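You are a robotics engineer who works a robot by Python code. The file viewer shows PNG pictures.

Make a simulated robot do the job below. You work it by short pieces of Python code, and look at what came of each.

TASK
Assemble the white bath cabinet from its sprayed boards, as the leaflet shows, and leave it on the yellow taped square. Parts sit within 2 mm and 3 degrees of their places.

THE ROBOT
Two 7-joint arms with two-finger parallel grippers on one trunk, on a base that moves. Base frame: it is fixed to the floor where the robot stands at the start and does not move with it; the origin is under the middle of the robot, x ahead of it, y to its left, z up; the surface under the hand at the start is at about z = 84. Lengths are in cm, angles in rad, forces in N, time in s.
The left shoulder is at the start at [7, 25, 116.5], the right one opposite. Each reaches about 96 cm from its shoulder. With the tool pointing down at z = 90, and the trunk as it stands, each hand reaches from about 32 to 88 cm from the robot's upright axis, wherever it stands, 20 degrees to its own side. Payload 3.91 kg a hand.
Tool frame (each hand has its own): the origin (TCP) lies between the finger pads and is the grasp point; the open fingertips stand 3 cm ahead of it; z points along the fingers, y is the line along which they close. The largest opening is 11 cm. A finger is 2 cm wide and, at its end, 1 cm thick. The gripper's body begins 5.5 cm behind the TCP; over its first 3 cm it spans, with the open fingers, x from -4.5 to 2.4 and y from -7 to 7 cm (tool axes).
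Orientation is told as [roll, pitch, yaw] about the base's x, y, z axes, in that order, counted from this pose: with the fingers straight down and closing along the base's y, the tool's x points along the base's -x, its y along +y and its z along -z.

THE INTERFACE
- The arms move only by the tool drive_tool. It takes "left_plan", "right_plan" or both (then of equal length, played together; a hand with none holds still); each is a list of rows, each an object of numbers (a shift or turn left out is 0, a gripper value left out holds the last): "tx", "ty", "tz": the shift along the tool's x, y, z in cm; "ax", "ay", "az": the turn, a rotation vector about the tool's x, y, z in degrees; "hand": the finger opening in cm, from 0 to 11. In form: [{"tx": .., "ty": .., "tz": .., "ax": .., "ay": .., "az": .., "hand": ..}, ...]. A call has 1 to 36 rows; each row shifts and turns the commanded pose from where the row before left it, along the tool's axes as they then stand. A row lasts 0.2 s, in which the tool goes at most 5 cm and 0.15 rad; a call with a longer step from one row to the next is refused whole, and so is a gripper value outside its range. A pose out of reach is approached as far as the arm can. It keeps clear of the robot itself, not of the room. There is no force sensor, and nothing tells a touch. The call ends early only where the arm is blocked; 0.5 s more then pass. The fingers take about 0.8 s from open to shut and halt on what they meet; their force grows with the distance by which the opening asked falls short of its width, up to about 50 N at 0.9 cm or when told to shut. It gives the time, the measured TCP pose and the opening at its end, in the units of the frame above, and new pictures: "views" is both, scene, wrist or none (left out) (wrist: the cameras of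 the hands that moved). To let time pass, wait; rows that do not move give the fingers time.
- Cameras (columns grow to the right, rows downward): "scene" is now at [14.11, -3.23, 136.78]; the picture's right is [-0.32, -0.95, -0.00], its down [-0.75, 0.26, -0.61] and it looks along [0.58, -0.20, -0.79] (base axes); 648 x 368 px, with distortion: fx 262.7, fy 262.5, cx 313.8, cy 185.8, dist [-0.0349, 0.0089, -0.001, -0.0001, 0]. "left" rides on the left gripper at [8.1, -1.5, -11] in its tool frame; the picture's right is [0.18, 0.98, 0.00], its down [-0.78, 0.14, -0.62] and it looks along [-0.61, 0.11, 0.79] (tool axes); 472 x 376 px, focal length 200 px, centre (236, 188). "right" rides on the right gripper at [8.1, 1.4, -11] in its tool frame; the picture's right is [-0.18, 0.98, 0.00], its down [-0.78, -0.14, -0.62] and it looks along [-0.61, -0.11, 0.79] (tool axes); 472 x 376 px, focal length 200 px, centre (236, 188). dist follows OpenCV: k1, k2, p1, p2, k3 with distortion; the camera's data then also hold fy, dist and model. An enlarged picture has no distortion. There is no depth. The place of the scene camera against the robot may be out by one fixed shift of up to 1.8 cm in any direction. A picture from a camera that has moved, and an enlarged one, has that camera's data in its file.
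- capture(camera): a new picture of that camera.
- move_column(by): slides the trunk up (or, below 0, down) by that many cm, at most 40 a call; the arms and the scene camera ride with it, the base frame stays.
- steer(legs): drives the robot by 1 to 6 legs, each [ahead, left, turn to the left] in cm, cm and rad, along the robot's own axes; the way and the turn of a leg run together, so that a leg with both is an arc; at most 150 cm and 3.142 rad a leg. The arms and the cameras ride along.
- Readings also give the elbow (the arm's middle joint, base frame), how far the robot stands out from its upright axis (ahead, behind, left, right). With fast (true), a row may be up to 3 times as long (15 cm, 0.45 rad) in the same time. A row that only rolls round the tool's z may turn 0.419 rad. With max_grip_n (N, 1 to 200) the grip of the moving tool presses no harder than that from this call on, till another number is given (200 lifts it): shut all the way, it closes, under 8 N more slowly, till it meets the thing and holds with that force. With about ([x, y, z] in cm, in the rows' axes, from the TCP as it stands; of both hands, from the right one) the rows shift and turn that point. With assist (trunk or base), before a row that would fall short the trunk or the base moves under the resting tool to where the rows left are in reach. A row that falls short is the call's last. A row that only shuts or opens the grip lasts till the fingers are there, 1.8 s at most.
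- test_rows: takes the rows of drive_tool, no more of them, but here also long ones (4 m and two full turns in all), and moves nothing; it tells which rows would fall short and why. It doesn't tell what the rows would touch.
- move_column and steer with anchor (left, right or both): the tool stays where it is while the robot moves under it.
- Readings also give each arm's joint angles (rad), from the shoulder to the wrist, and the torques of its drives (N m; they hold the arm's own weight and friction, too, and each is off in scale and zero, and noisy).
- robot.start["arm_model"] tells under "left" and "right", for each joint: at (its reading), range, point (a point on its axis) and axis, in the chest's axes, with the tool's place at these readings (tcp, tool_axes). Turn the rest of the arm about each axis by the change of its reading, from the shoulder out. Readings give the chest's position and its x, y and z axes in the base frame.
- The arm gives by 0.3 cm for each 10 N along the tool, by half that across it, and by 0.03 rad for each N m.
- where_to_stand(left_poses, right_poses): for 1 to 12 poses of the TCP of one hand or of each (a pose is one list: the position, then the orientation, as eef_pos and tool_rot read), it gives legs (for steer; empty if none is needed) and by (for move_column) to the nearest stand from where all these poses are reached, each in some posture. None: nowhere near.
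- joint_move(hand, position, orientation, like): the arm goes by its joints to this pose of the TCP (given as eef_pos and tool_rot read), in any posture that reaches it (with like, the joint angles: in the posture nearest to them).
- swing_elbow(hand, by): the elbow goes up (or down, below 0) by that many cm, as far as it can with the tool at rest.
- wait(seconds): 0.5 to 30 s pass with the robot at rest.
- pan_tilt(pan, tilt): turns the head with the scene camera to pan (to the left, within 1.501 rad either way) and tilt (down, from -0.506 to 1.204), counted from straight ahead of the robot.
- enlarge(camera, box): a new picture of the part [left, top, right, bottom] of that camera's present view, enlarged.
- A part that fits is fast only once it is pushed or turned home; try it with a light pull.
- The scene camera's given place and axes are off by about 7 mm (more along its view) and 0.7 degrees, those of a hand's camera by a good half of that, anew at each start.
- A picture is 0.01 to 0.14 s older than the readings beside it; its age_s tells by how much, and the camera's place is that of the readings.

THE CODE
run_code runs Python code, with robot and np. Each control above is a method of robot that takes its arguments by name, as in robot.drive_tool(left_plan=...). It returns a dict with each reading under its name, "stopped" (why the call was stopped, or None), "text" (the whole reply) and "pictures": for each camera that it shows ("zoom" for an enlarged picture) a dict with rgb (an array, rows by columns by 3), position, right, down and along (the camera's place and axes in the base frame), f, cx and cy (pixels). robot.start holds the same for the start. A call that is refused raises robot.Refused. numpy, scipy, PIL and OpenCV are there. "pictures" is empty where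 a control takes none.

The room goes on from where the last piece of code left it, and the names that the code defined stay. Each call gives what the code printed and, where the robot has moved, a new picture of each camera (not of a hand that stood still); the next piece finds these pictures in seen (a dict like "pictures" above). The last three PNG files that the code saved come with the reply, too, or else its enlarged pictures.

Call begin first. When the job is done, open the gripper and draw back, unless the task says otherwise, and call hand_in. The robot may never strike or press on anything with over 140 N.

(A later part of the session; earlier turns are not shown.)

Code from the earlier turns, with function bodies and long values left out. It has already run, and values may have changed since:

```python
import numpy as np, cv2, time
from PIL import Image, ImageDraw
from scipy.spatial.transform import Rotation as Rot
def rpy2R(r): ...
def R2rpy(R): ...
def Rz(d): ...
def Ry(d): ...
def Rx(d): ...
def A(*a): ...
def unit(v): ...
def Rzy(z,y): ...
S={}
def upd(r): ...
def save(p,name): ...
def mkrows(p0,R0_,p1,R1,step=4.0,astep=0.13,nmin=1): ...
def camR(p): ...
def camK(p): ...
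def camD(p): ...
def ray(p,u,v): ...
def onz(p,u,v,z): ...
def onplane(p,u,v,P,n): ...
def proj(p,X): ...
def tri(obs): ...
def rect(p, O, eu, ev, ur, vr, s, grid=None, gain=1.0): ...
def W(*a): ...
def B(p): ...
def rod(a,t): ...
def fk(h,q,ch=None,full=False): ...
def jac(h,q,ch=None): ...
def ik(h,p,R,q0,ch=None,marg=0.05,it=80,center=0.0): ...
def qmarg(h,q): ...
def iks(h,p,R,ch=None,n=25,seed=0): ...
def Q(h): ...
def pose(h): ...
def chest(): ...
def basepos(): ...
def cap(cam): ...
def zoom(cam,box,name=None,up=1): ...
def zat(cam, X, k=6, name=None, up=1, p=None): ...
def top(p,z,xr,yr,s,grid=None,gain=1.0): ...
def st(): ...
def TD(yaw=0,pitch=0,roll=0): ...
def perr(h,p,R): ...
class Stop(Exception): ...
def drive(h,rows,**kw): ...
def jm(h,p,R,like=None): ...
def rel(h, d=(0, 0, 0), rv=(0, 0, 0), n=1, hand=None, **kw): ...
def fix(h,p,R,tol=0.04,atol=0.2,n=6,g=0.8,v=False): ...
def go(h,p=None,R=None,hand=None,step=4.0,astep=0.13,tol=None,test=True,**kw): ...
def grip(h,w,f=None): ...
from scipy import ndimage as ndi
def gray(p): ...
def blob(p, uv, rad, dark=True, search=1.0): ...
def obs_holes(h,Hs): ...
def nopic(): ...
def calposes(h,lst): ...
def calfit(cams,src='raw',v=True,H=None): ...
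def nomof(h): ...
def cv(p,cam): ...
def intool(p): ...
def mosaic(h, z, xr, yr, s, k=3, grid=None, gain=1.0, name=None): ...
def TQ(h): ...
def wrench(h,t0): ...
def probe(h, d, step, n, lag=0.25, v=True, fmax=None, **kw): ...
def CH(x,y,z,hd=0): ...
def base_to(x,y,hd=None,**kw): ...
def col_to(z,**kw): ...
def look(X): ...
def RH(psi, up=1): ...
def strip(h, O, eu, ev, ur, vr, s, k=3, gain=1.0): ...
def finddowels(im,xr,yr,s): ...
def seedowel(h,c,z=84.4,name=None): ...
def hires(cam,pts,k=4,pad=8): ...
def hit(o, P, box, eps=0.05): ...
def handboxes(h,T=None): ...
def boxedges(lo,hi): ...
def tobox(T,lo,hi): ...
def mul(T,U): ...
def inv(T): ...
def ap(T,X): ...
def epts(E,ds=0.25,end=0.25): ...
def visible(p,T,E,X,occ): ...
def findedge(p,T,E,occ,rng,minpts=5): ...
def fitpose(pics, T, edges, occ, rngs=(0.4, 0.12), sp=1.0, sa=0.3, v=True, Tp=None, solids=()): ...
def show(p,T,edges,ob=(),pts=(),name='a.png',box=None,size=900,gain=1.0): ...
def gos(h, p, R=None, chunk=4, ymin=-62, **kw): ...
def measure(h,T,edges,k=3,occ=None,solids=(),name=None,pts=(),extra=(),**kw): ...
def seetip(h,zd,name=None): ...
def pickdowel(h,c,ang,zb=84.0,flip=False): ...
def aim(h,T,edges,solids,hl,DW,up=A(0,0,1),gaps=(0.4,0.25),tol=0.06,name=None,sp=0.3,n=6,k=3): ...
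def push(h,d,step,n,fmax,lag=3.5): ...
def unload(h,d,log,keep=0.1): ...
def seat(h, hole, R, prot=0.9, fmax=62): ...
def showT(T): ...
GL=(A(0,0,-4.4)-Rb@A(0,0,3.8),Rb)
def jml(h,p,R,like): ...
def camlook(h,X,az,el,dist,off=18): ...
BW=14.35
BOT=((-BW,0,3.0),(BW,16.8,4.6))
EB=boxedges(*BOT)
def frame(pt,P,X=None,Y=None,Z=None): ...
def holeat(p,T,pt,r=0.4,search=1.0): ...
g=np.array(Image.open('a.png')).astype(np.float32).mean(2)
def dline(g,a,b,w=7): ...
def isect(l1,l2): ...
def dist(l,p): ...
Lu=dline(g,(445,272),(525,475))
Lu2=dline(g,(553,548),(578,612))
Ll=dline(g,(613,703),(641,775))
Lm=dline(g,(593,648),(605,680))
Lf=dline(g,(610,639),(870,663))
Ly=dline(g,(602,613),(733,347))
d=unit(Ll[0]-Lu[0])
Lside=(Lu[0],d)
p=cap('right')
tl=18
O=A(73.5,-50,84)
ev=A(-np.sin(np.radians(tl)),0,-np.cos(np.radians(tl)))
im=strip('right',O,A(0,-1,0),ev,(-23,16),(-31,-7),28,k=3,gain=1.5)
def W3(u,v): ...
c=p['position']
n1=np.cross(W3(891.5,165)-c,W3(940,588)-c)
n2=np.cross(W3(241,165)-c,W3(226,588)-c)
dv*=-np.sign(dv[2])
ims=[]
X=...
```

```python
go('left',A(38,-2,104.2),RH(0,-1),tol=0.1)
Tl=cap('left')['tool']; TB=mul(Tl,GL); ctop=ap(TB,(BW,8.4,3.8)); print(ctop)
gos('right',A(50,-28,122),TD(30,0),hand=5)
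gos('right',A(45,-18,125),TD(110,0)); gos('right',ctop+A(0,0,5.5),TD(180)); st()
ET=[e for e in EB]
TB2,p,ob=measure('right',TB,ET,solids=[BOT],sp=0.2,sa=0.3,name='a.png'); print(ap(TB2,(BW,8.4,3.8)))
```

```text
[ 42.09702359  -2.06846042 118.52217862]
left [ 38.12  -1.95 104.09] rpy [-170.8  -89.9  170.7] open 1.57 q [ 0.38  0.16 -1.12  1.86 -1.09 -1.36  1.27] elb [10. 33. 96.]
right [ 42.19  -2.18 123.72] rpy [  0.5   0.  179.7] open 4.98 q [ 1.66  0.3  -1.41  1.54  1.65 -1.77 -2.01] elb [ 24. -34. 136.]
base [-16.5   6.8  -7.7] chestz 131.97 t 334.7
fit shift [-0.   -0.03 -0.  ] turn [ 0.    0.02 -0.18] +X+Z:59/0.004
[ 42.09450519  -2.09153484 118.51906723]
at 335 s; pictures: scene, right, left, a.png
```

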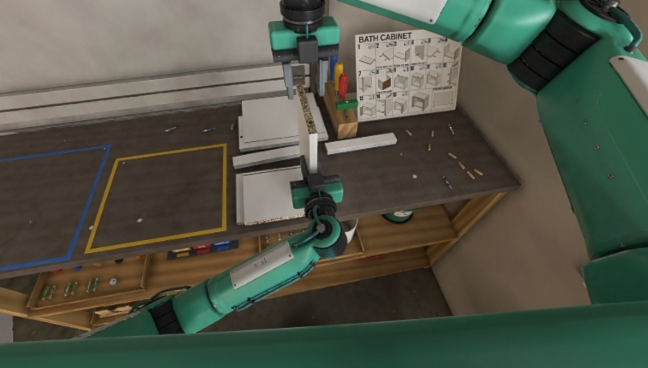

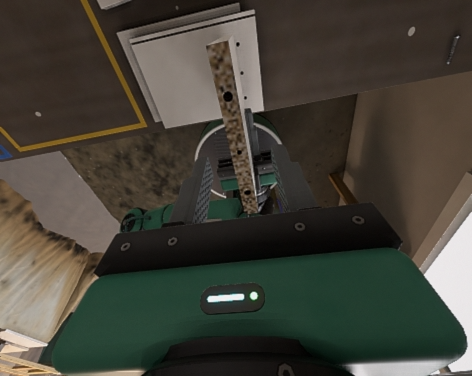

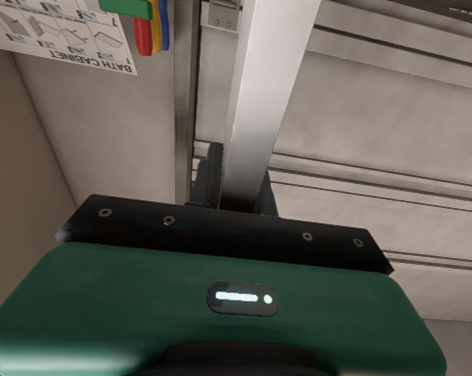

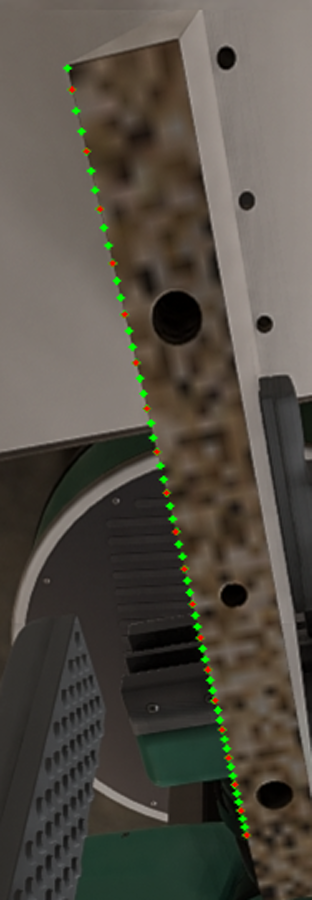

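```python
Tg=ap(TB2,(BW-5.1,8.3,3.8))
go('right',Tg,TD(180),step=2,hand=3.5); print(fix('right',Tg,TD(180),tol=0.06,atol=0.25))
print(grip('right',0)); 
Tr=cap('right')['tool']; 
grip('left',5); go('left',A(29,-1,104.1),RH(0,-1),step=2.5)
go('left',A(27,16,108),RH(-20,-1))
# true cabinet frame of the bottom board: front is the other edge, and the faces swap
TBn=mul(TB2,(A(0,16.8,7.6),np.diag([1.,-1,-1]))); GR=mul(inv(Tr),TBn); showT(GR)
go('right',Tg+A(0,0,1.5),TD(180)); go('right',Tg+A(0.5,-0.5,1.5),TD(90)); go('right',A(43.5,-3.26,Tg[2]+1.5),TD(-0.92)); st()
showT(mul(pose('right'),GR))
```

```text
(array([0.06151194, 0.0861479 , 0.0008942 ]), array([ 4.58366084e-01, -4.58086335e-04, -1.14520973e-01]))
1.58
o [ 8.47 -3.77  9.29] X [ 0.001 -0.002 -1.   ] Y [-1.     0.006 -0.001] Z [ 0.006  1.    -0.002]
left [ 27.18  15.83 107.98] rpy [170.5 -89.7 169.9] open 4.96 q [ 0.21  0.87 -1.17  2.46 -1.03 -1.13  1.46] elb [  5.  59. 106.]
right [ 43.55  -3.29 115.03] rpy [ 0.1 -0.2 -0.8] open 1.57 q [ 1.53  0.33 -1.46  1.55  1.52 -1.66  1.1 ] elb [ 24. -35. 131.]
base [-16.5   6.8  -7.7] chestz 132.3 t 353.3
o [ 35.06  -6.92 105.7 ] X [-0.005 -0.004  1.   ] Y [ 1.    -0.009  0.005] Z [0.009 1.    0.004]
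at 353 s; pictures: scene, right, left
```

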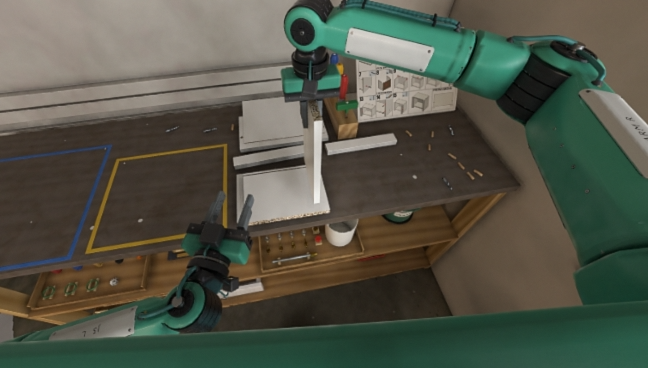

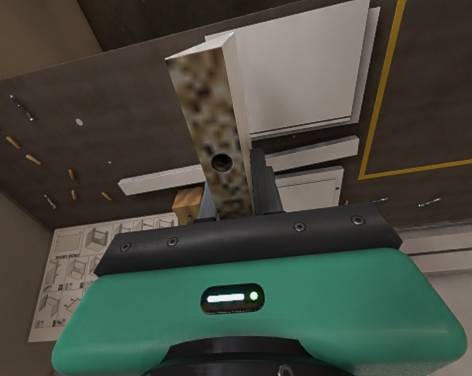

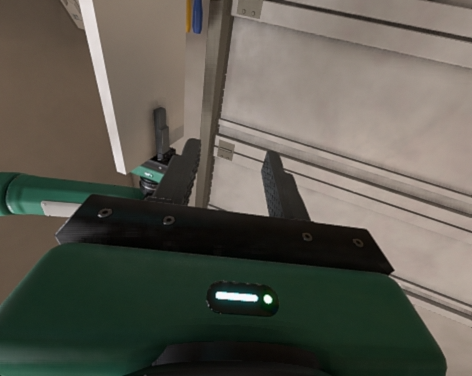

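```python
lib17=r'''
SL=((-BW-1.6,0,0),(-BW,18.0,24.4)); SR=((BW,0,0),(BW+1.6,18.0,24.4)); ESL=boxedges(*SL); ESR=boxedges(*SR); HY=(3.5,8.5,13.5)
def edgepts(p0,T,edges,occ):
    X=[]
    for E in edges:
        x=epts(E,1.0); X+=list(ap(T,x[visible(p0,T,E,x,occ)]))
    return X
def shrink(T,b,m=0.03): return tobox(T,A(b[0])+m,A(b[1])-m)
def measure2(h,bodies,k=3,name=None,rngs=(0.4,0.12),v=True,occ=None,pts=()):
    # bodies: list of (T,edges,solids,sp,sa); all fitted in one picture
    oc=handboxes('left')+handboxes('right') if occ is None else occ; p0=cap(h); X=[]
    allb=[[shrink(b[0],s) for s in b[2]] for b in bodies]
    for b in bodies: X+=edgepts(p0,b[0],b[1],oc+sum(allb,[]))
    p=hires(h,X+list(pts),k); out=[]; q=dict(p); obs=[]
    for i,b in enumerate(bodies):
        others=[shrink(c[0],s,-0.15) for j,c in enumerate(bodies) if j!=i for s in c[2]]
        T,ob=fitpose([p],b[0],b[1],oc+others,rngs=rngs,sp=b[3],sa=b[4],solids=b[2],v=v); out.append(T); obs.append(ob)
    if name:
        im=p['rgb'].copy(); al=[]
        for T,ob in zip(out,obs):
            for o in ob:
                for u in o[3]: cv2.circle(im,(int(u[0]*8),int(u[1]*8)),14,(0,255,0),-1,cv2.LINE_AA,3); al.append(u)
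                for u in proj(p,ap(T,o[2][::3])): cv2.circle(im,(int(u[0]*8),int(u[1]*8)),10,(255,0,0),-1,cv2.LINE_AA,3)
        al=np.array(al); b=np.r_[np.maximum(al.min(0)-40,0),al.max(0)+40].astype(int); im=im[b[1]:b[3],b[0]:b[2]]; s=min(1.5,850/max(im.shape[:2])); save(cv2.resize(im,None,fx=s,fy=s,interpolation=cv2.INTER_AREA),name)
    return out,p
def relerr(Ta,Tb,pt):
    # where Tb has the point pt, against Ta, in Ta's axes; and the turn between them (deg)
    return (ap(inv(Ta),ap(Tb,pt))-A(pt)).round(3), np.degrees(Rot.from_matrix(Ta[1].T@Tb[1]).as_rotvec()).round(2)
def correct(h,Thave,Twant,pt,g=1.0,ga=1.0,n=1):
    # move hand h so that its load goes from Thave to Twant
    p,R=pose(h); rv=Rot.from_matrix(Twant[1]@Thave[1].T).as_rotvec()*ga; c=ap(Thave,pt); D=Rot.from_rotvec(rv).as_matrix()
    d=g*(ap(Twant,pt)-c)+(D@(p-c)-(p-c)); return rel(h,d,np.degrees(rv),n=n)
def shifted(T,d): return (T[0]+T[1]@A(d),T[1])
'''
open('lib.py','a').write(lib17); exec(lib17)
TS=frame((-BW,8.5,3.8),(43.5,-3.26,87.2),X=A(0,0,1),Y=Rz(-0.92)@A(1,0,0))
P,R=camlook('left',A(43.5,-3.3,89),-55,20,27,off=20); print(P)
go('left',P+A(0,0,6),R,hand=11); go('left',P,R)
TB=mul(pose('right'),GR); correct('right',TB,shifted(TS,(2.0,0,0)),(-BW,8.5,3.8),n=2); st()
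ES=[e for e in ESL if '+X' in e[4] or e[4]=='-X-Y']
(TS2,TB2),p=measure2('left',[(TS,ES,[SL],0.1,0.2),(mul(pose('right'),GR),EB,[BOT],0.4,0.5)],name='a.png')
print(relerr(TS2,TB2,(-BW,8.5,3.8)))
for y in HY:
    uv=holeat(p,TS2,(-BW,y,3.8))
    if uv is not None: print(y,ap(inv(TS2),onplane(p,*uv,ap(TS2,(-BW,0,0)),TS2[1][:,0])).round(3))
```

```text
[37.6956126   6.98934977 96.99193574]
left [37.68  6.95 96.88] rpy [ -0.1 -49.8 -55. ] open 11.03 q [ 0.89  0.8  -1.44  2.05  0.48 -0.71  0.68] elb [ 21.  54. 114.]
right [ 43.76  -3.36 112.75] rpy [ 0.  -0.1 -1.2] open 1.57 q [ 1.5   0.33 -1.48  1.55  1.49 -1.64  1.11] elb [ 24. -35. 130.]
base [-16.5   6.8  -7.7] chestz 132.23 t 358.3
fit shift [-0.    0.01  0.03] turn [0.08 0.04 0.19] +X-Z:5/0.000 -X-Y:50/0.003 +X-Y:48/0.010 +X+Y:94/0.003
fit shift [ 0.06  0.02 -0.03] turn [ 0.32  0.37 -0.76] -Y-Z:12/0.004 -Y+Z:13/0.002 +Y+Z:33/0.004 -X+Z:67/0.006 -X-Y:6/0.006
(array([1.868, 0.351, 0.038]), array([-0.93,  0.34,  0.18]))
3.5 [-14.35    3.491   3.829]
8.5 [-14.35    8.468   3.835]
13.5 [-14.35   13.462   3.838]
at 358 s; pictures: scene, right, left, a.png
```

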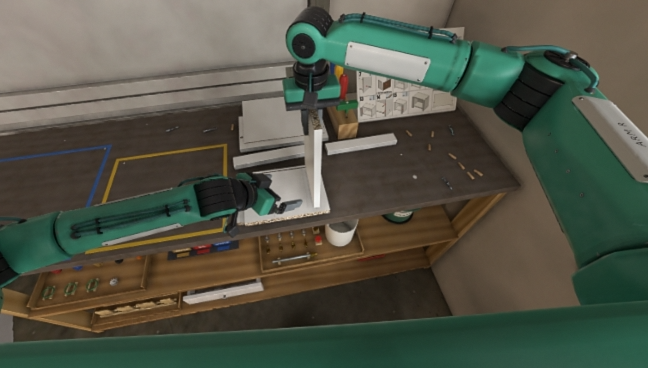

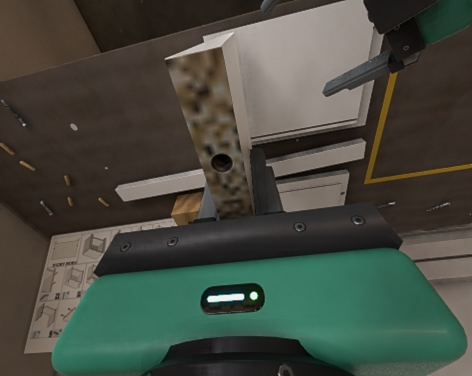

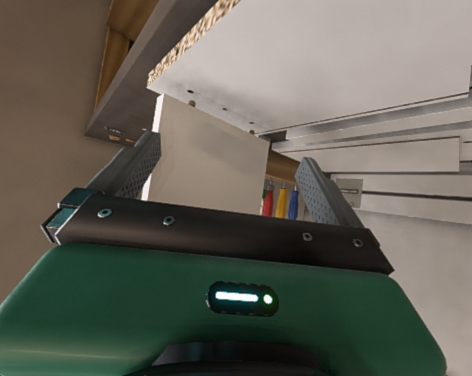

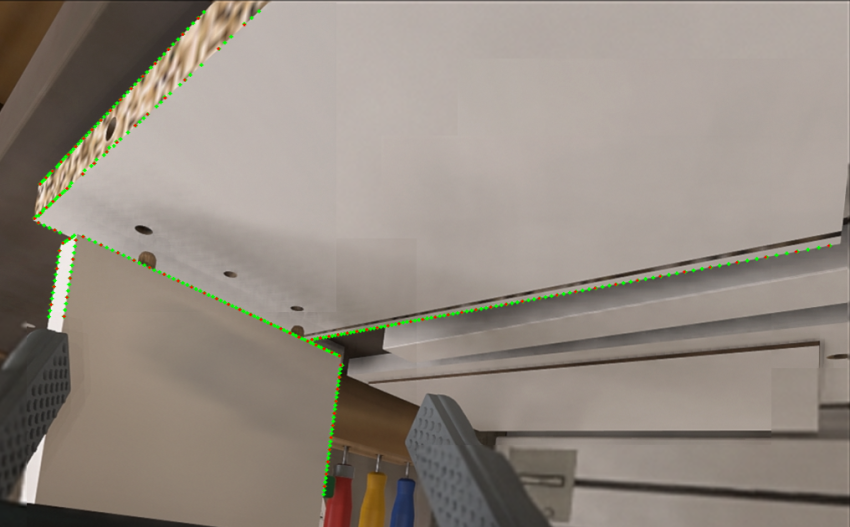

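```python
pt=(-BW,8.5,3.8)
for i in range(7):
    e,a=relerr(TS2,TB2,pt); print(e,a)
    if i>0 and np.hypot(e[1],e[2])<0.06 and abs(e[0]-1.2)<0.15 and np.abs(a).max()<0.4: break
    W_=shifted(TS2,(1.2,0,0)); g=1 if i==0 else 0.7; p0=pose('right'); correct('right',TB2,W_,pt,g,g)
    (TS2,TB2),p=measure2('left',[(TS2,ES,[SL],0.05,0.1),(mul(mul(pose('right'),inv(p0)),TB2),EB,[BOT],0.3,0.5)],v=False,rngs=(0.3,0.1))
z=zat('left',ap(TS2,pt),3,'a.png',1.6)
z=zat('scene',ap(TS2,(-BW,3,3.8)),8,'b.png',1)
```

```text
[1.868 0.351 0.038] [-0.93  0.34  0.18]
[ 1.15  -0.061 -0.043] [ 0.06 -0.25  0.38]
[ 1.2   -0.007  0.011] [-0.01  0.19 -0.11]
at 360 s; pictures: scene, right, a.png, b.png
```

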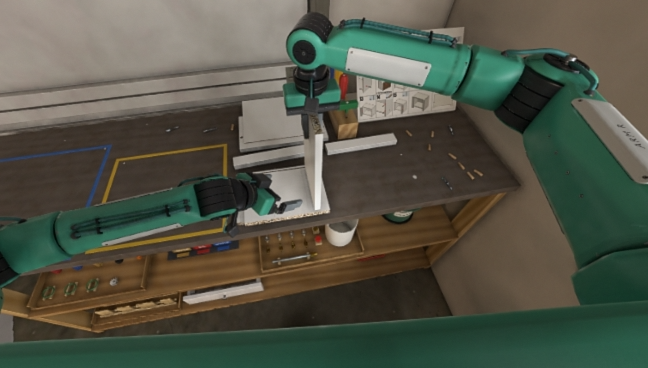

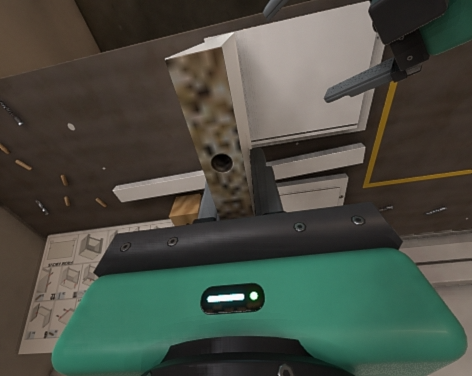

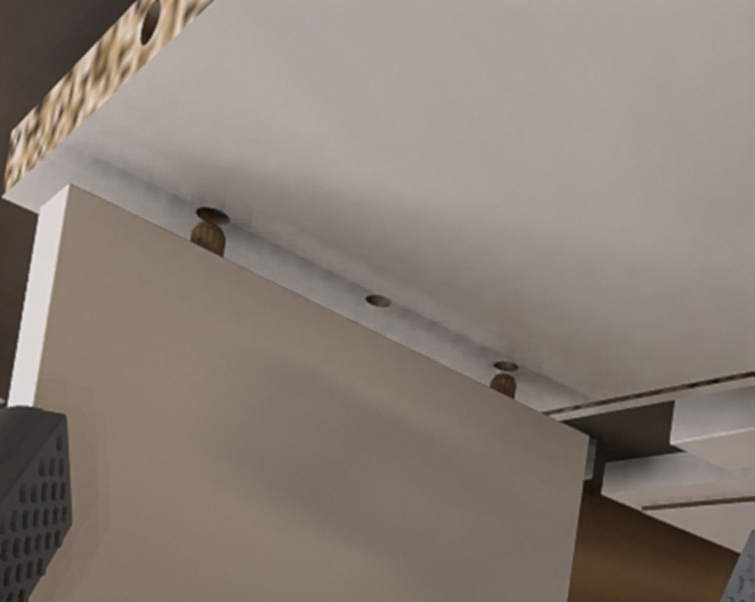

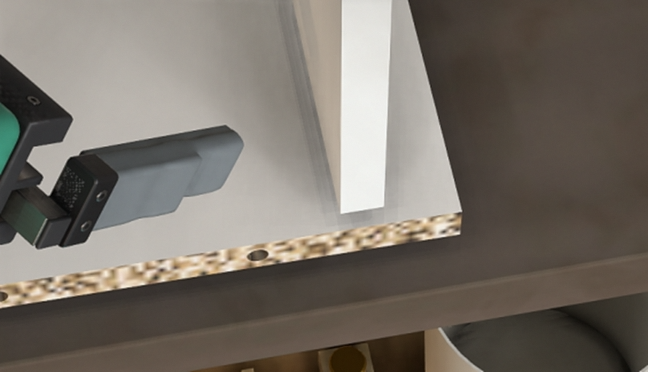

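```python
def joint(v=False,name=None):
    global TS2,TB2,p
    (TS2,TB2),p=measure2('left',[(TS2,ES,[SL],0.15,0.3),(mul(pose('right'),GR),EB,[BOT],0.3,0.5)],v=v,rngs=(0.3,0.1),name=name); print('joint',*relerr(TS2,TB2,pt))
GR=mul(inv(pose('right')),TB2)
t00=TQ('right')
log1=push('right',(0,0,-1),0.2,14,25); joint()
```

```text
push 0.29/0 0.40/0 0.46/2 0.51/6 0.60/11 0.67/11 0.83/15 0.85/17 0.91/21 0.90/24 0.95/25
joint [ 0.262 -0.029  0.077] [-0.43  0.06 -0.22]
at 365 s; pictures: scene, right, 794_zoom.png, 795_zoom.png, 796_zoom.png
```

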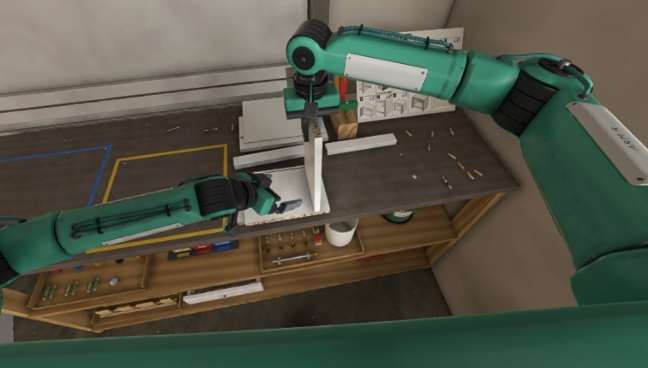

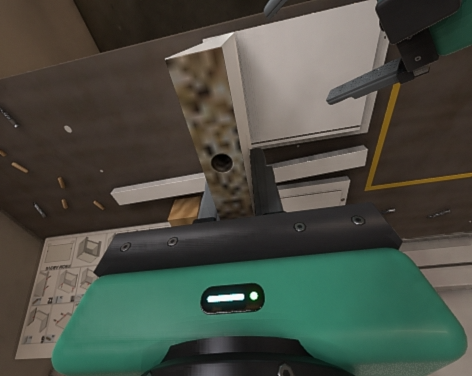

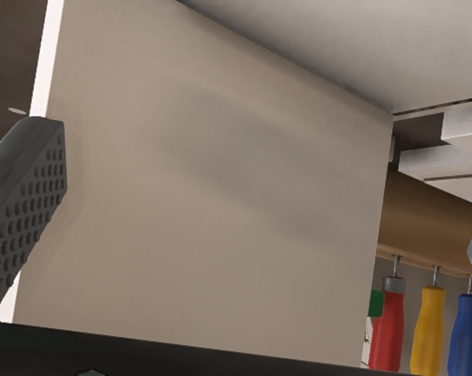

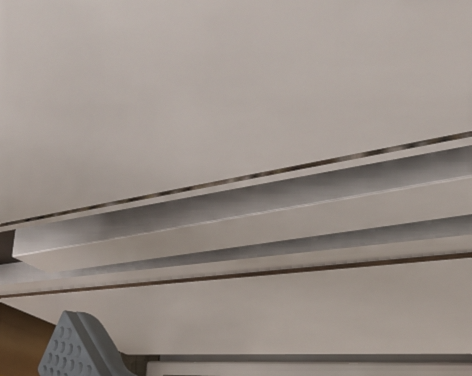

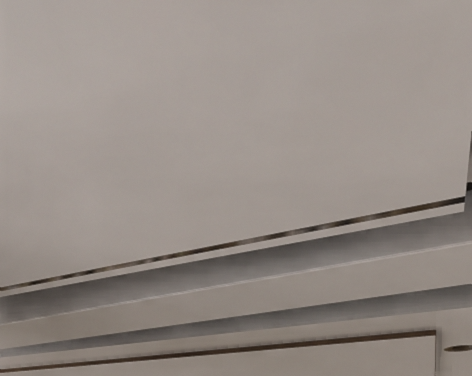

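```python
log2=push('right',(0,0,-1),0.25,12,38); joint(); print(wrench('right',t00).round(1))
rel('right',(0,0,(log1[-1][0]-log1[-1][1])+(log2[-1][0]-log2[-1][1])-0.1),n=3); print(wrench('right',t00).round(1)); joint()
z=zat('left',ap(TS2,(-BW,4,3.8)),3,'a.png',1.5)
```

```text
push 0.12/4 0.17/7 0.23/13 0.23/19 0.25/24 0.21/29 0.21/34 0.22/37 0.33/41
joint [-0.045  0.004 -0.034] [-0.52 -0.15 -0.32]
[ -4.1   4.9 -66.6]
[-3.3 -0.6 -0. ]
joint [-0.097  0.228 -0.114] [-0.38 -0.19 -0.27]
at 371 s; pictures: scene, a.png
```

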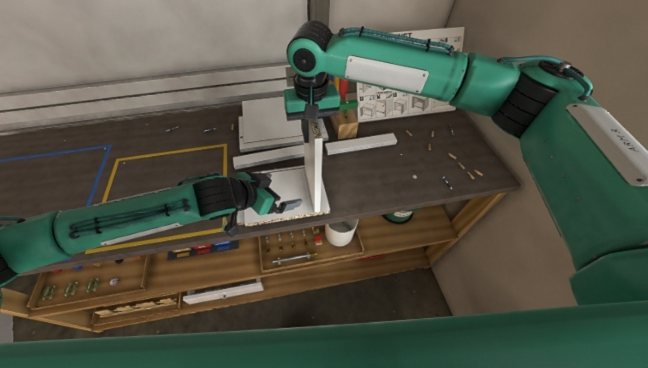

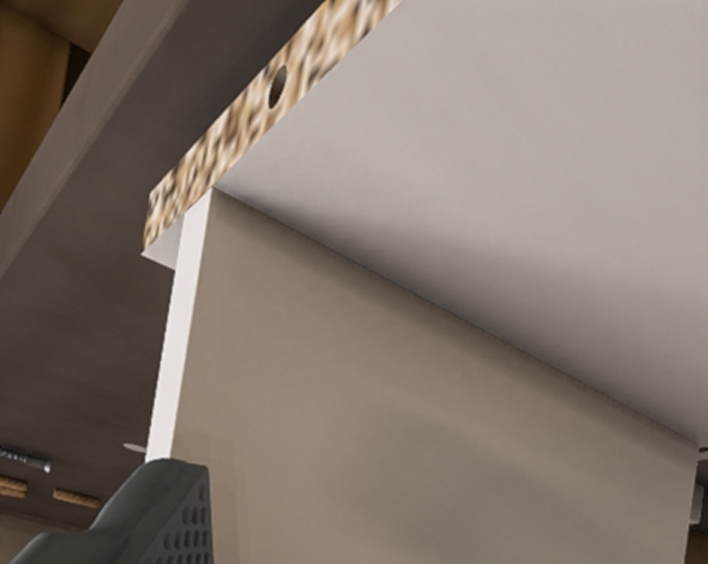

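```python
t0=TQ('right'); rel('right',(0,0,1.0),n=4); print(wrench('right',t0).round(1))
(TC,),p=measure2('left',[(mul(pose('right'),GR),EB+ES,[BOT,SL],0.3,0.5)],name='a.png'); showT(TC); print(ap(TC,pt))
rel('right',(0,0,-1.0),n=4); print(wrench('right',t0).round(1))
(TC,),p=measure2('left',[(mul(pose('right'),GR),EB+ES,[BOT,SL],0.3,0.5)]); showT(TC); print(ap(TC,pt))
go('left',pose('left')[0]+A(-6,2,6),pose('left')[1]); go('left',A(29,2,102),RH(-10,-1),hand=5); st()
```

```text
[3.5 1.3 4.9]
fit shift [-0.24  0.04 -0.08] turn [-0.14  0.17  0.52] -Y-Z:16/0.015 -Y+Z:18/0.012 +Y+Z:38/0.006 -X+Z:66/0.008 -X-Y:5/0.037 -X-Y:53/0.013 +X-Y:50/0.010 +X+Y:83/0.005
o [ 34.76  -7.28 102.41] X [0.009 0.015 1.   ] Y [ 1.    -0.004 -0.009] Z [ 0.003  1.    -0.015]
[43.14319575 -3.71551966 87.92987005]
[ 3.7  0.2 -1.8]
fit shift [-0.23 -0.08  0.15] turn [-0.24  0.3   0.45] -Y-Z:19/0.014 -Y+Z:21/0.012 +Y+Z:40/0.007 -X+Z:66/0.008 -X-Y:6/0.038 -X-Y:49/0.010 +X-Y:45/0.011 +X+Y:82/0.004
o [ 34.9   -7.15 101.52] X [ 0.    -0.004  1.   ] Y [ 1.    -0.004 -0.   ] Z [0.004 1.    0.004]
[43.40980452 -3.32375137 87.1793764 ]
left [ 28.82   1.95 102.09] rpy [-143.3  -89.9  133.1] open 5.0 q [ 0.34  0.39 -1.35  2.09 -1.12 -1.39  1.37] elb [ 9. 42. 97.]
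right [ 43.1   -3.3  110.67] rpy [ 0.1 -0.9 -0.2] open 1.57 q [ 1.46  0.34 -1.48  1.57  1.45 -1.62  1.1 ] elb [ 24. -35. 128.]
base [-16.5   6.8  -7.7] chestz 132.27 t 376.6
at 377 s; pictures: scene, left, a.png
```

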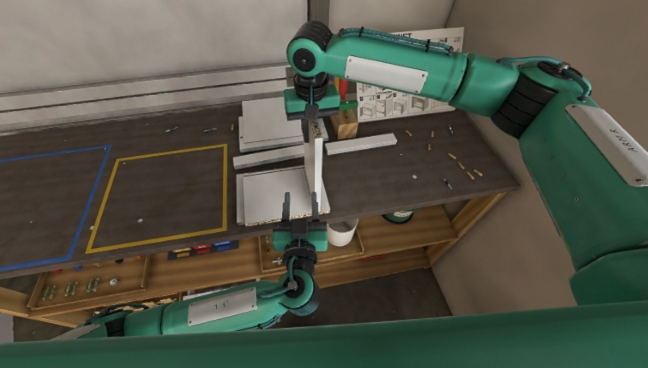

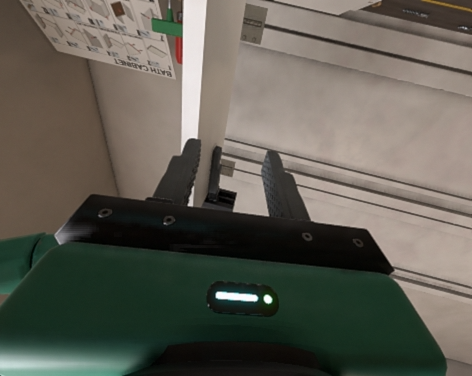

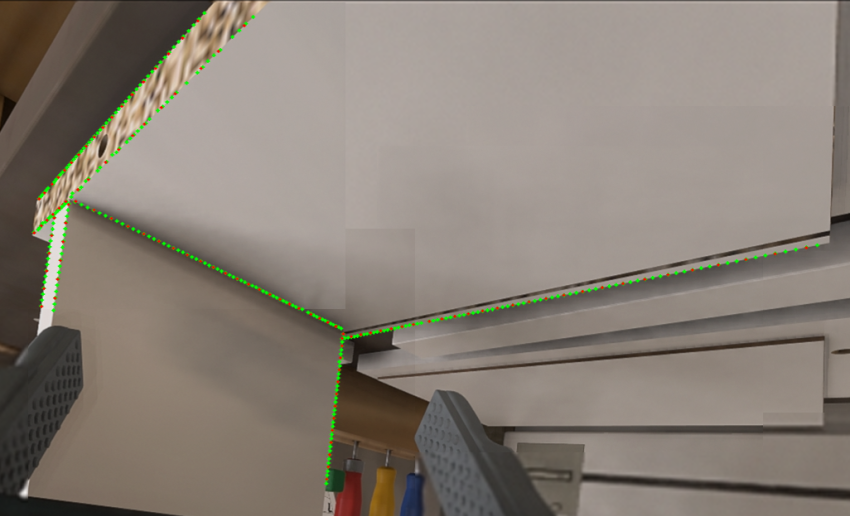

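```python
grip('right',5); rel('right',(0,0,12),n=4); gos('right',A(48,-36,124),TD(0))
go('left',A(27,0,104),Rx(-90)@RH(-5,1)); go('left',A(29,-3,98),RH(-0.3,1)); st()
(TC,),p=measure2('left',[(TC,EB+ES,[BOT,SL],0.3,0.3)],name='a.png'); showT(TC); print(ap(TC,pt))
```

```text
left [28.95 -2.9  97.94] rpy [112.2  89.8 -68. ] open 5.0 q [ 0.53  0.2  -1.58  1.82 -1.05 -1.74 -1.6 ] elb [15. 34. 98.]
right [ 47.91 -36.02 123.82] rpy [ 0.   0.1 -0.3] open 4.97 q [ 1.64  0.76 -1.39  1.32  1.56 -1.8   0.43] elb [ 14. -49. 135.]
base [-16.5   6.8  -7.7] chestz 132.45 t 389.2
fit shift [-0.52  0.11  0.09] turn [-0.32 -0.21 -0.2 ] -Y-Z:60/0.015 +X-Z:48/0.010 +X+Z:46/0.005 +X+Y:52/0.003
o [ 34.31  -6.94 101.63] X [-0.003  0.002  1.   ] Y [ 1.    -0.007  0.003] Z [ 0.007  1.    -0.002]
[42.88270106 -3.23056934 87.30205305]
at 389 s; pictures: scene, right, left, a.png
```

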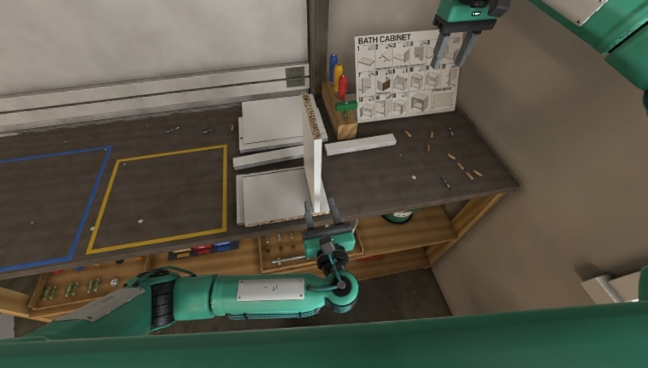

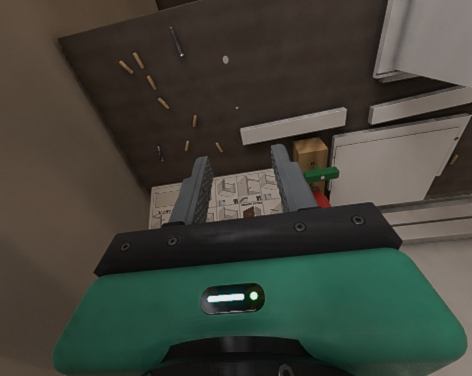

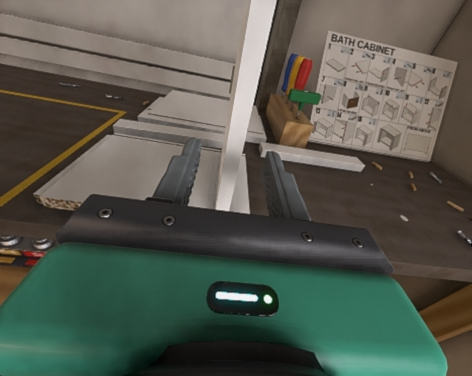

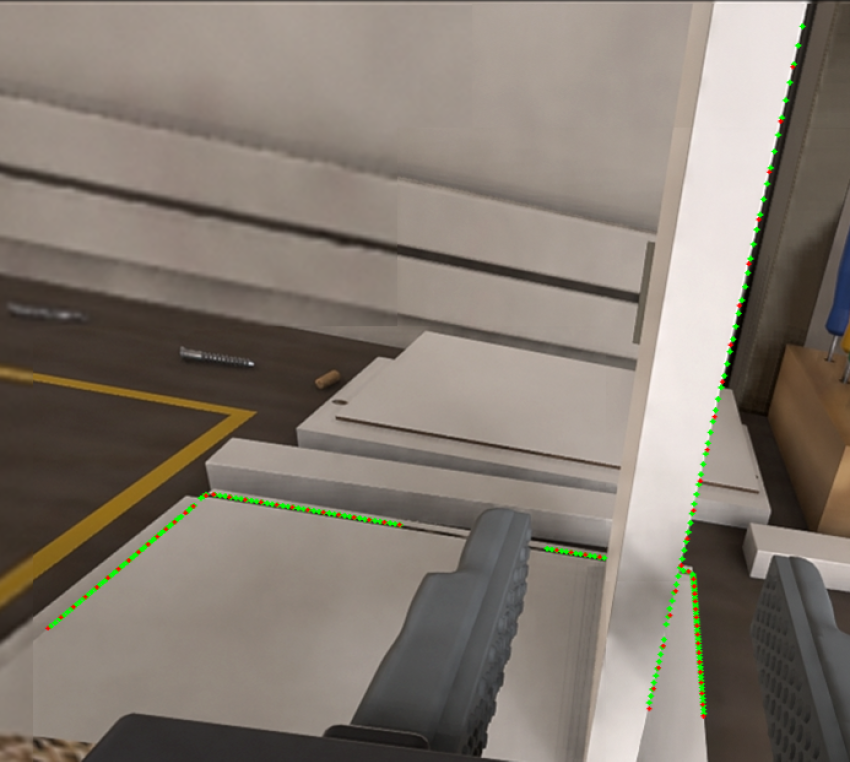

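```python
TC=frame(pt,(43.41,-3.28,87.2),X=A(0,0,1),Y=Rz(-0.3)@A(1,0,0))
Tg=ap(TC,(-5.5,4.4,3.8)); go('left',Tg-A(5,0,0),RH(-0.3,1),hand=3.5); go('left',Tg,RH(-0.3,1),step=2); print(fix('left',Tg,RH(-0.3,1),tol=0.07,atol=0.25))
print(grip('left',0)); GL=mul(inv(cap('left')['tool']),TC); showT(GL)
go('left',Tg+A(0,0,3),RH(-0.3,1),step=1); go('left',A(36,0,113),RH(-5,1),step=3); st()
go('left',A(36,0,113),Rz(-5)@Rx(-90)@RH(0,1),astep=0.1); print(S['left_opening'])
go('left',A(38,-1,113),RH(-10,-1),astep=0.1); st()
```

```text
(array([-0.21322267, -0.07424524, -0.07      ]), array([ 0.2727607 ,  0.03349244, -0.04370462]))
1.61
o [ 5.55  3.81 -4.42] X [ 1.    -0.    -0.001] Y [0.001 0.    1.   ] Z [-0. -1.  0.]
left [ 3.5610e+01 -8.0000e-02  1.1322e+02] rpy [-131.8   89.7   43.4] open 1.61 q [ 0.74  0.31 -1.4   2.12 -0.78 -1.67 -1.86] elb [ 22.  37. 104.]
right [ 47.93 -36.04 123.8 ] rpy [ 0.   0.1 -0.3] open 4.97 q [ 1.63  0.76 -1.39  1.32  1.56 -1.8   0.43] elb [ 14. -49. 135.]
base [-16.5   6.8  -7.7] chestz 132.53 t 397.7
1.61
left [ 38.04  -1.06 112.83] rpy [-39.4 -89.5  29.8] open 1.61 q [ 0.16  0.   -0.78  2.09 -0.93 -0.99  0.8 ] elb [ 2. 29. 93.]
right [ 48.11 -36.06 123.84] rpy [ 0.   0.2 -0.3] open 4.97 q [ 1.64  0.76 -1.39  1.32  1.56 -1.8   0.43] elb [ 14. -49. 135.]
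base [-16.5   6.8  -7.7] chestz 132.47 t 405.4
at 405 s; pictures: scene, left
```

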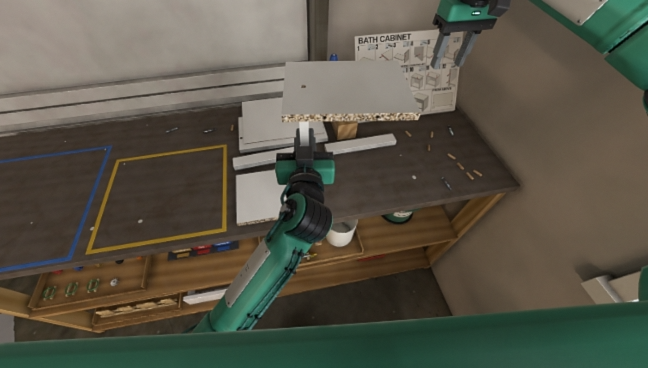

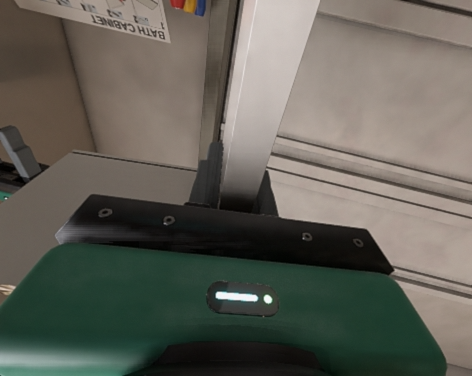

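```python
gos('right',A(56,-40,128),TD(0))
col_to(139); 
go('left',A(40,2,114),RH(-45,-1),astep=0.1); 
r=upd(robot.swing_elbow(hand='left',by=14)); st()
base_to(-8,13,-15); st()
Rc=np.column_stack([A(0,0,-1),Rz(-70)@A(1,0,0),Rz(-160)@A(1,0,0)])
TCw=frame((BW,8.5,3.8),(48,-17,84),X=A(0,0,-1),Y=Rz(-70)@A(1,0,0))
Tl=mul(TCw,inv(GL)); print(Tl[0])
go('left',Tl[0]+A(0,0,6),Tl[1],astep=0.1); st(); look(A(48,-20,105))
```

```text
left [ 39.95   1.97 113.94] rpy [  99.6  -89.7 -145. ] open 1.61 q [ 0.9   0.72 -1.53  2.06 -0.78 -0.71  1.74] elb [ 22.  52. 120.]
right [ 56.06 -39.59 134.5 ] rpy [ 0.2 -0.1  0.1] open 4.97 q [ 1.72  0.54 -1.41  0.81  1.5  -1.83  0.13] elb [ 20. -42. 145.]
base [-16.5   6.8  -7.7] chestz 138.98 t 412.1
left [ 47.42   1.16 113.91] rpy [ 123.2  -89.8 -175.7] open 1.61 q [ 0.9   0.72 -1.52  2.06 -0.78 -0.71  1.75] elb [ 36.  53. 120.]
right [ 58.04 -42.21 134.44] rpy [ 0.2  0.1 -7.1] open 4.97 q [ 1.72  0.54 -1.41  0.81  1.5  -1.83  0.13] elb [ 21. -40. 145.]
base [ -7.5  12.7 -15. ] chestz 138.99 t 414.5
[ 46.58835603 -13.16725919 103.90027678]
left [ 46.69 -12.99 109.79] rpy [ 106.2  -89.3 -176.3] open 1.61 q [ 0.88  0.41 -1.48  1.69 -0.99 -0.34  1.91] elb [ 37.  42. 115.]
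right [ 57.83 -42.07 134.56] rpy [ 0.2  0.  -7.1] open 4.97 q [ 1.72  0.54 -1.41  0.81  1.5  -1.83  0.13] elb [ 21. -40. 145.]
base [ -7.5  12.7 -14.9] chestz 138.98 t 415.9
at 417 s; pictures: scene, right, left
```

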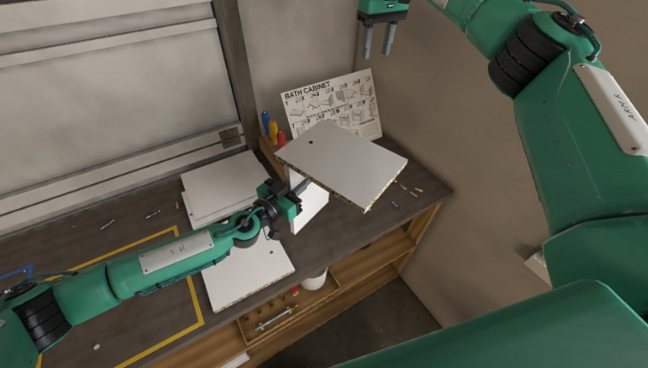

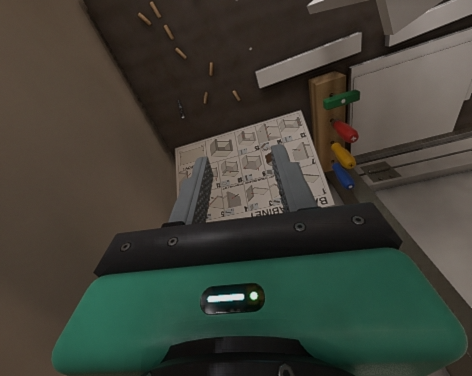

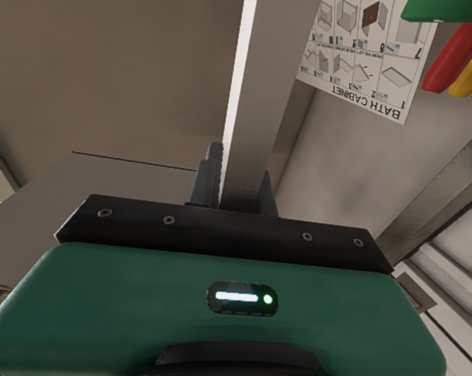

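```python
go('left',Tl[0]+A(0,0,0.8),Tl[1],step=2,tol=0.1)
log=push('left',(0,0,-1),0.15,12,12,lag=0.35); st()
z1=zoom('right',[310,75,380,200]); 
gos('right',A(50,-48,118),TD(0,10)); gos('right',A(50,-48,100),TD(0,25),hand=6); st()
z2=zat('right',A(39,-47.3,84.4),5)
save(np.hstack([z1['rgb'],z2['rgb']]),'a.png')
```

```text
push 0.08/-1 0.29/1 0.47/1 0.72/-1 0.70/1 0.84/4 0.84/5 0.84/11
left [ 46.54 -13.3  103.93] rpy [-125.2  -89.7   55.4] open 1.61 q [ 0.68  0.35 -1.32  1.56 -1.39 -0.22  2.16] elb [ 32.  41. 110.]
right [ 57.81 -42.12 134.7 ] rpy [ 0.2  0.  -7.1] open 4.97 q [ 1.72  0.54 -1.41  0.81  1.5  -1.83  0.13] elb [ 21. -40. 145.]
base [ -7.5  12.7 -14.9] chestz 139.06 t 423.3
left [ 46.38 -13.19 103.97] rpy [-170.6  -89.   100.6] open 1.61 q [ 0.69  0.36 -1.33  1.56 -1.45 -0.24  2.21] elb [ 32.  41. 110.]
right [ 50.3  -47.99 100.31] rpy [ 0.2 24.9 -0.1] open 5.98 q [ 1.29  0.22 -1.51  0.01  1.38 -1.68 -0.46] elb [ 27. -30. 128.]
base [ -7.5  12.7 -14.9] chestz 138.9 t 429.2
at 429 s; pictures: scene, right, left, a.png
```

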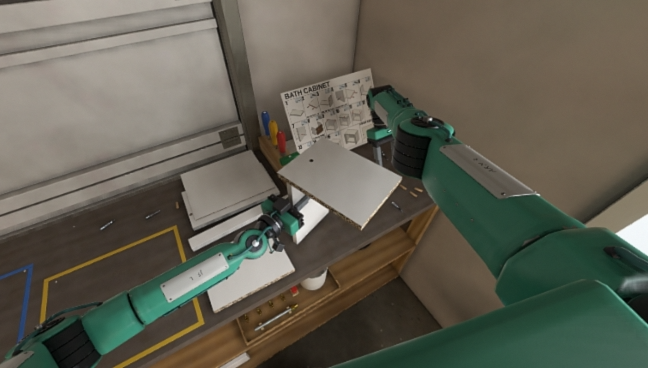

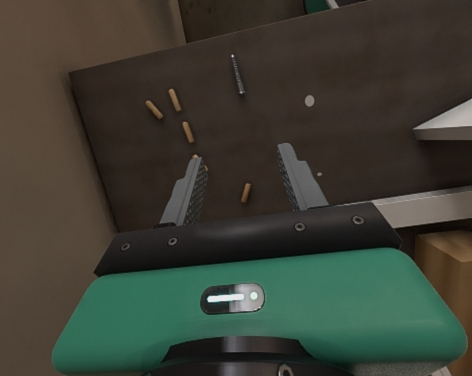

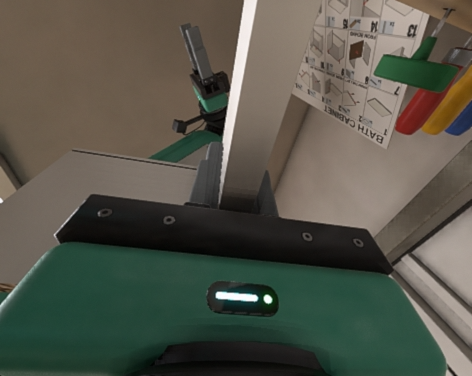

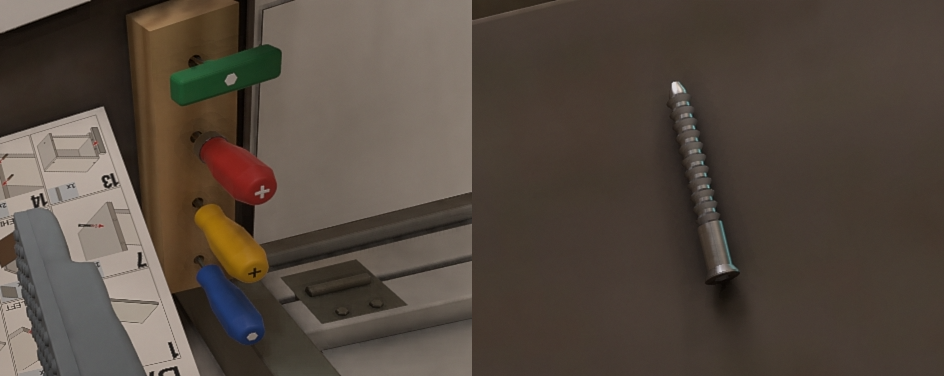

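```python
gos('right',A(41.5,-47.3,92),TD(0,20),hand=2.6); st()
z=zat('right',A(39,-47.3,84.4),3); im=top(z,84.42,(35.5,42.5),(-49.5,-45.5),100,grid=1,gain=1.4); save(im,'a.png')
```

```text
left [ 46.38 -13.23 103.97] rpy [-170.6  -89.   100.8] open 1.61 q [ 0.69  0.36 -1.34  1.55 -1.46 -0.25  2.23] elb [ 32.  40. 110.]
right [ 41.24 -47.39  92.1 ] rpy [-0.2 20.   0.1] open 2.58 q [ 1.11  0.71 -1.51  0.93  1.41 -1.51 -0.03] elb [ 14. -44. 125.]
base [ -7.5  12.7 -14.9] chestz 139.06 t 431.4
at 431 s; pictures: scene, right, a.png
```

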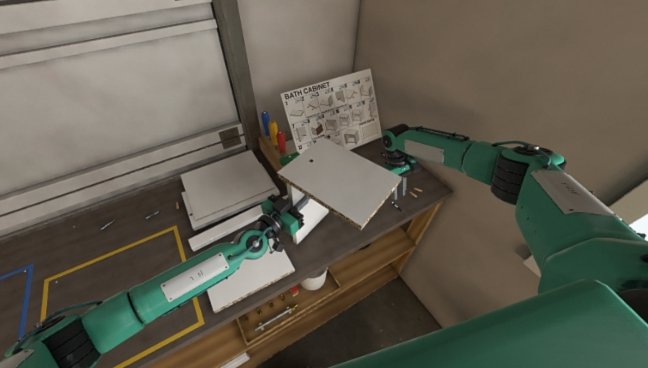

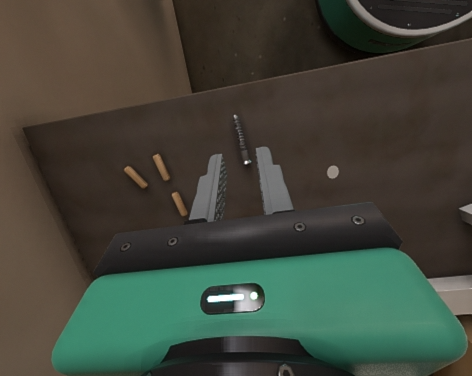

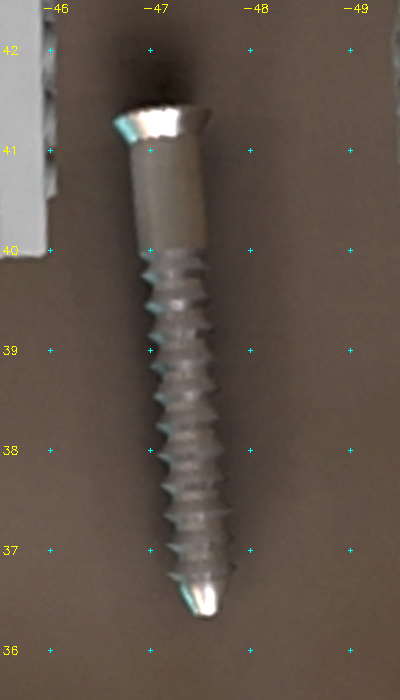

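```python
lib18=r'''
def pickscrew(h,head,tip,tilt=15,zb=84.0):
    head=A(head[0],head[1],zb+0.5); tip=A(tip[0],tip[1],zb+0.34); d=unit(head-tip); ang=np.degrees(np.arctan2(d[1],d[0])); R=TD(ang,tilt)
    T=head-unit([d[0],d[1],0])*0.85; T[2]=zb+3*np.cos(np.radians(tilt))+np.sin(np.radians(tilt))+0.03
    go(h,T+A(0,0,2.5),R,hand=2.4); go(h,T+A(0,0,0.5),R,step=1); fix(h,T,R,tol=0.07,atol=0.5); rel(h,(0,0,-0.1))
    w=grip(h,0); Tt=cap(h)['tool']; print('grip',w,'off',(Tt[0]-T).round(2))
    if not 0.35<w<1.0: raise Stop('no screw')
    go(h,T+A(0,0,6),R,step=2)
    hd,tp=ap(inv(Tt),head),ap(inv(Tt),tip); hd[1]=tp[1]=0.07
    return hd,tp
'''
open('lib.py','a').write(lib18); exec(lib18)
SH,ST=pickscrew('right',(41.36,-47.12),(36.36,-47.54)); print(SH,ST)
z=intool(zoom('right',[190,85,290,180])); show(z,None,None,pts=[SH,ST],name='a.png',box=[0,0,472,376],size=760,gain=1.3)
```

```text
grip 0.52 off [0.01 0.13 0.01]
[-1.50670912  0.07        2.38723493] [3.29179061 0.07       3.86242314]
at 440 s; pictures: scene, right, a.png
```

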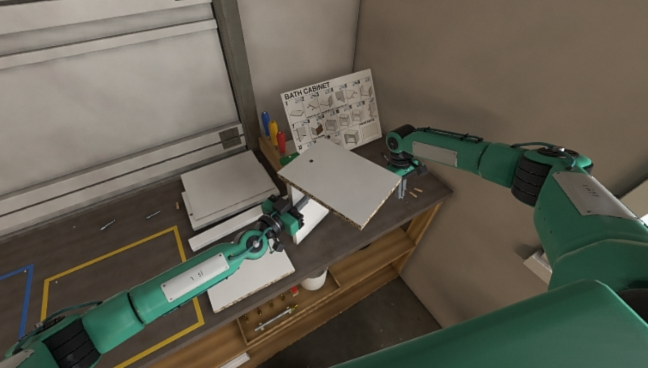

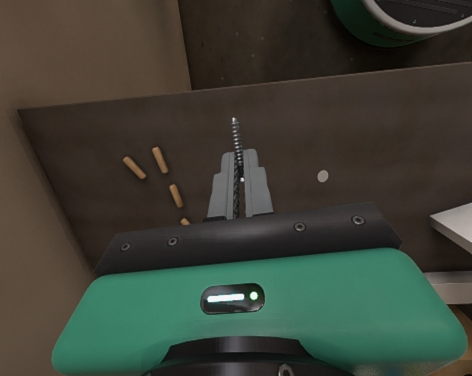

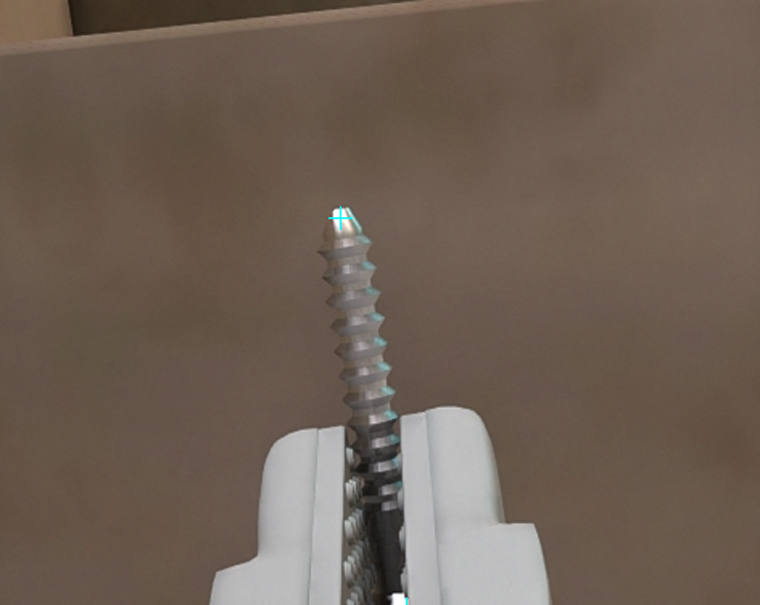

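```python
gos('right',A(48,-46,110),TD(10,0)); gos('right',A(50,-40,127),TD(30,0)); gos('right',A(50,-17,126),TD(60,-10)); st()
TC=mul(pose('left'),inv(inv(GL))); TC=mul(pose('left'),GL)
hs=(-BW-1.6,8.5,3.8)
E=[e for e in ESL if '-X' in e[4]]
(TC2,),p=measure2('right',[(TC,E,[SL],0.3,0.6)],pts=[ap(TC,hs)],name='a.png'); showT(TC); showT(TC2); print(ap(TC2,hs))
uv=holeat(p,TC2,hs,0.5); print(uv, ap(inv(TC2),onplane(p,*uv,ap(TC2,hs),TC2[1][:,0])) if uv is not None else None)
z=zat('right',ap(TC2,hs),6,'b.png')
```

```text
left [ 46.38 -13.18 103.97] rpy [-172.9  -89.1  103.2] open 1.61 q [ 0.71  0.36 -1.36  1.57 -1.41 -0.26  2.2 ] elb [ 33.  41. 110.]
right [ 50.05 -16.85 126.1 ] rpy [-0.3 -9.7 59.9] open 0.52 q [ 1.5   0.61 -1.3   1.62  1.56 -1.63 -0.3 ] elb [ 20. -42. 137.]
base [ -7.5  12.7 -14.9] chestz 138.67 t 447.7
fit shift [ 0.05 -0.19 -0.06] turn [ 0.31 -0.15 -0.4 ] -X-Z:67/0.006 -X-Y:64/0.006 -X+Y:23/0.005
o [48.44 -7.8  98.35] X [ 0.003 -0.014 -1.   ] Y [ 0.347 -0.938  0.015] Z [-0.938 -0.347  0.002]
o [48.59 -7.92 98.33] X [ 0.005 -0.009 -1.   ] Y [ 0.34 -0.94  0.01] Z [-0.94  -0.34  -0.002]
[ 47.81990798 -17.05457655 114.35767641]
[757.77613831 270.82608414] [-15.95         8.52789928   3.85305381]
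at 448 s; pictures: scene, right, a.png, b.png
```

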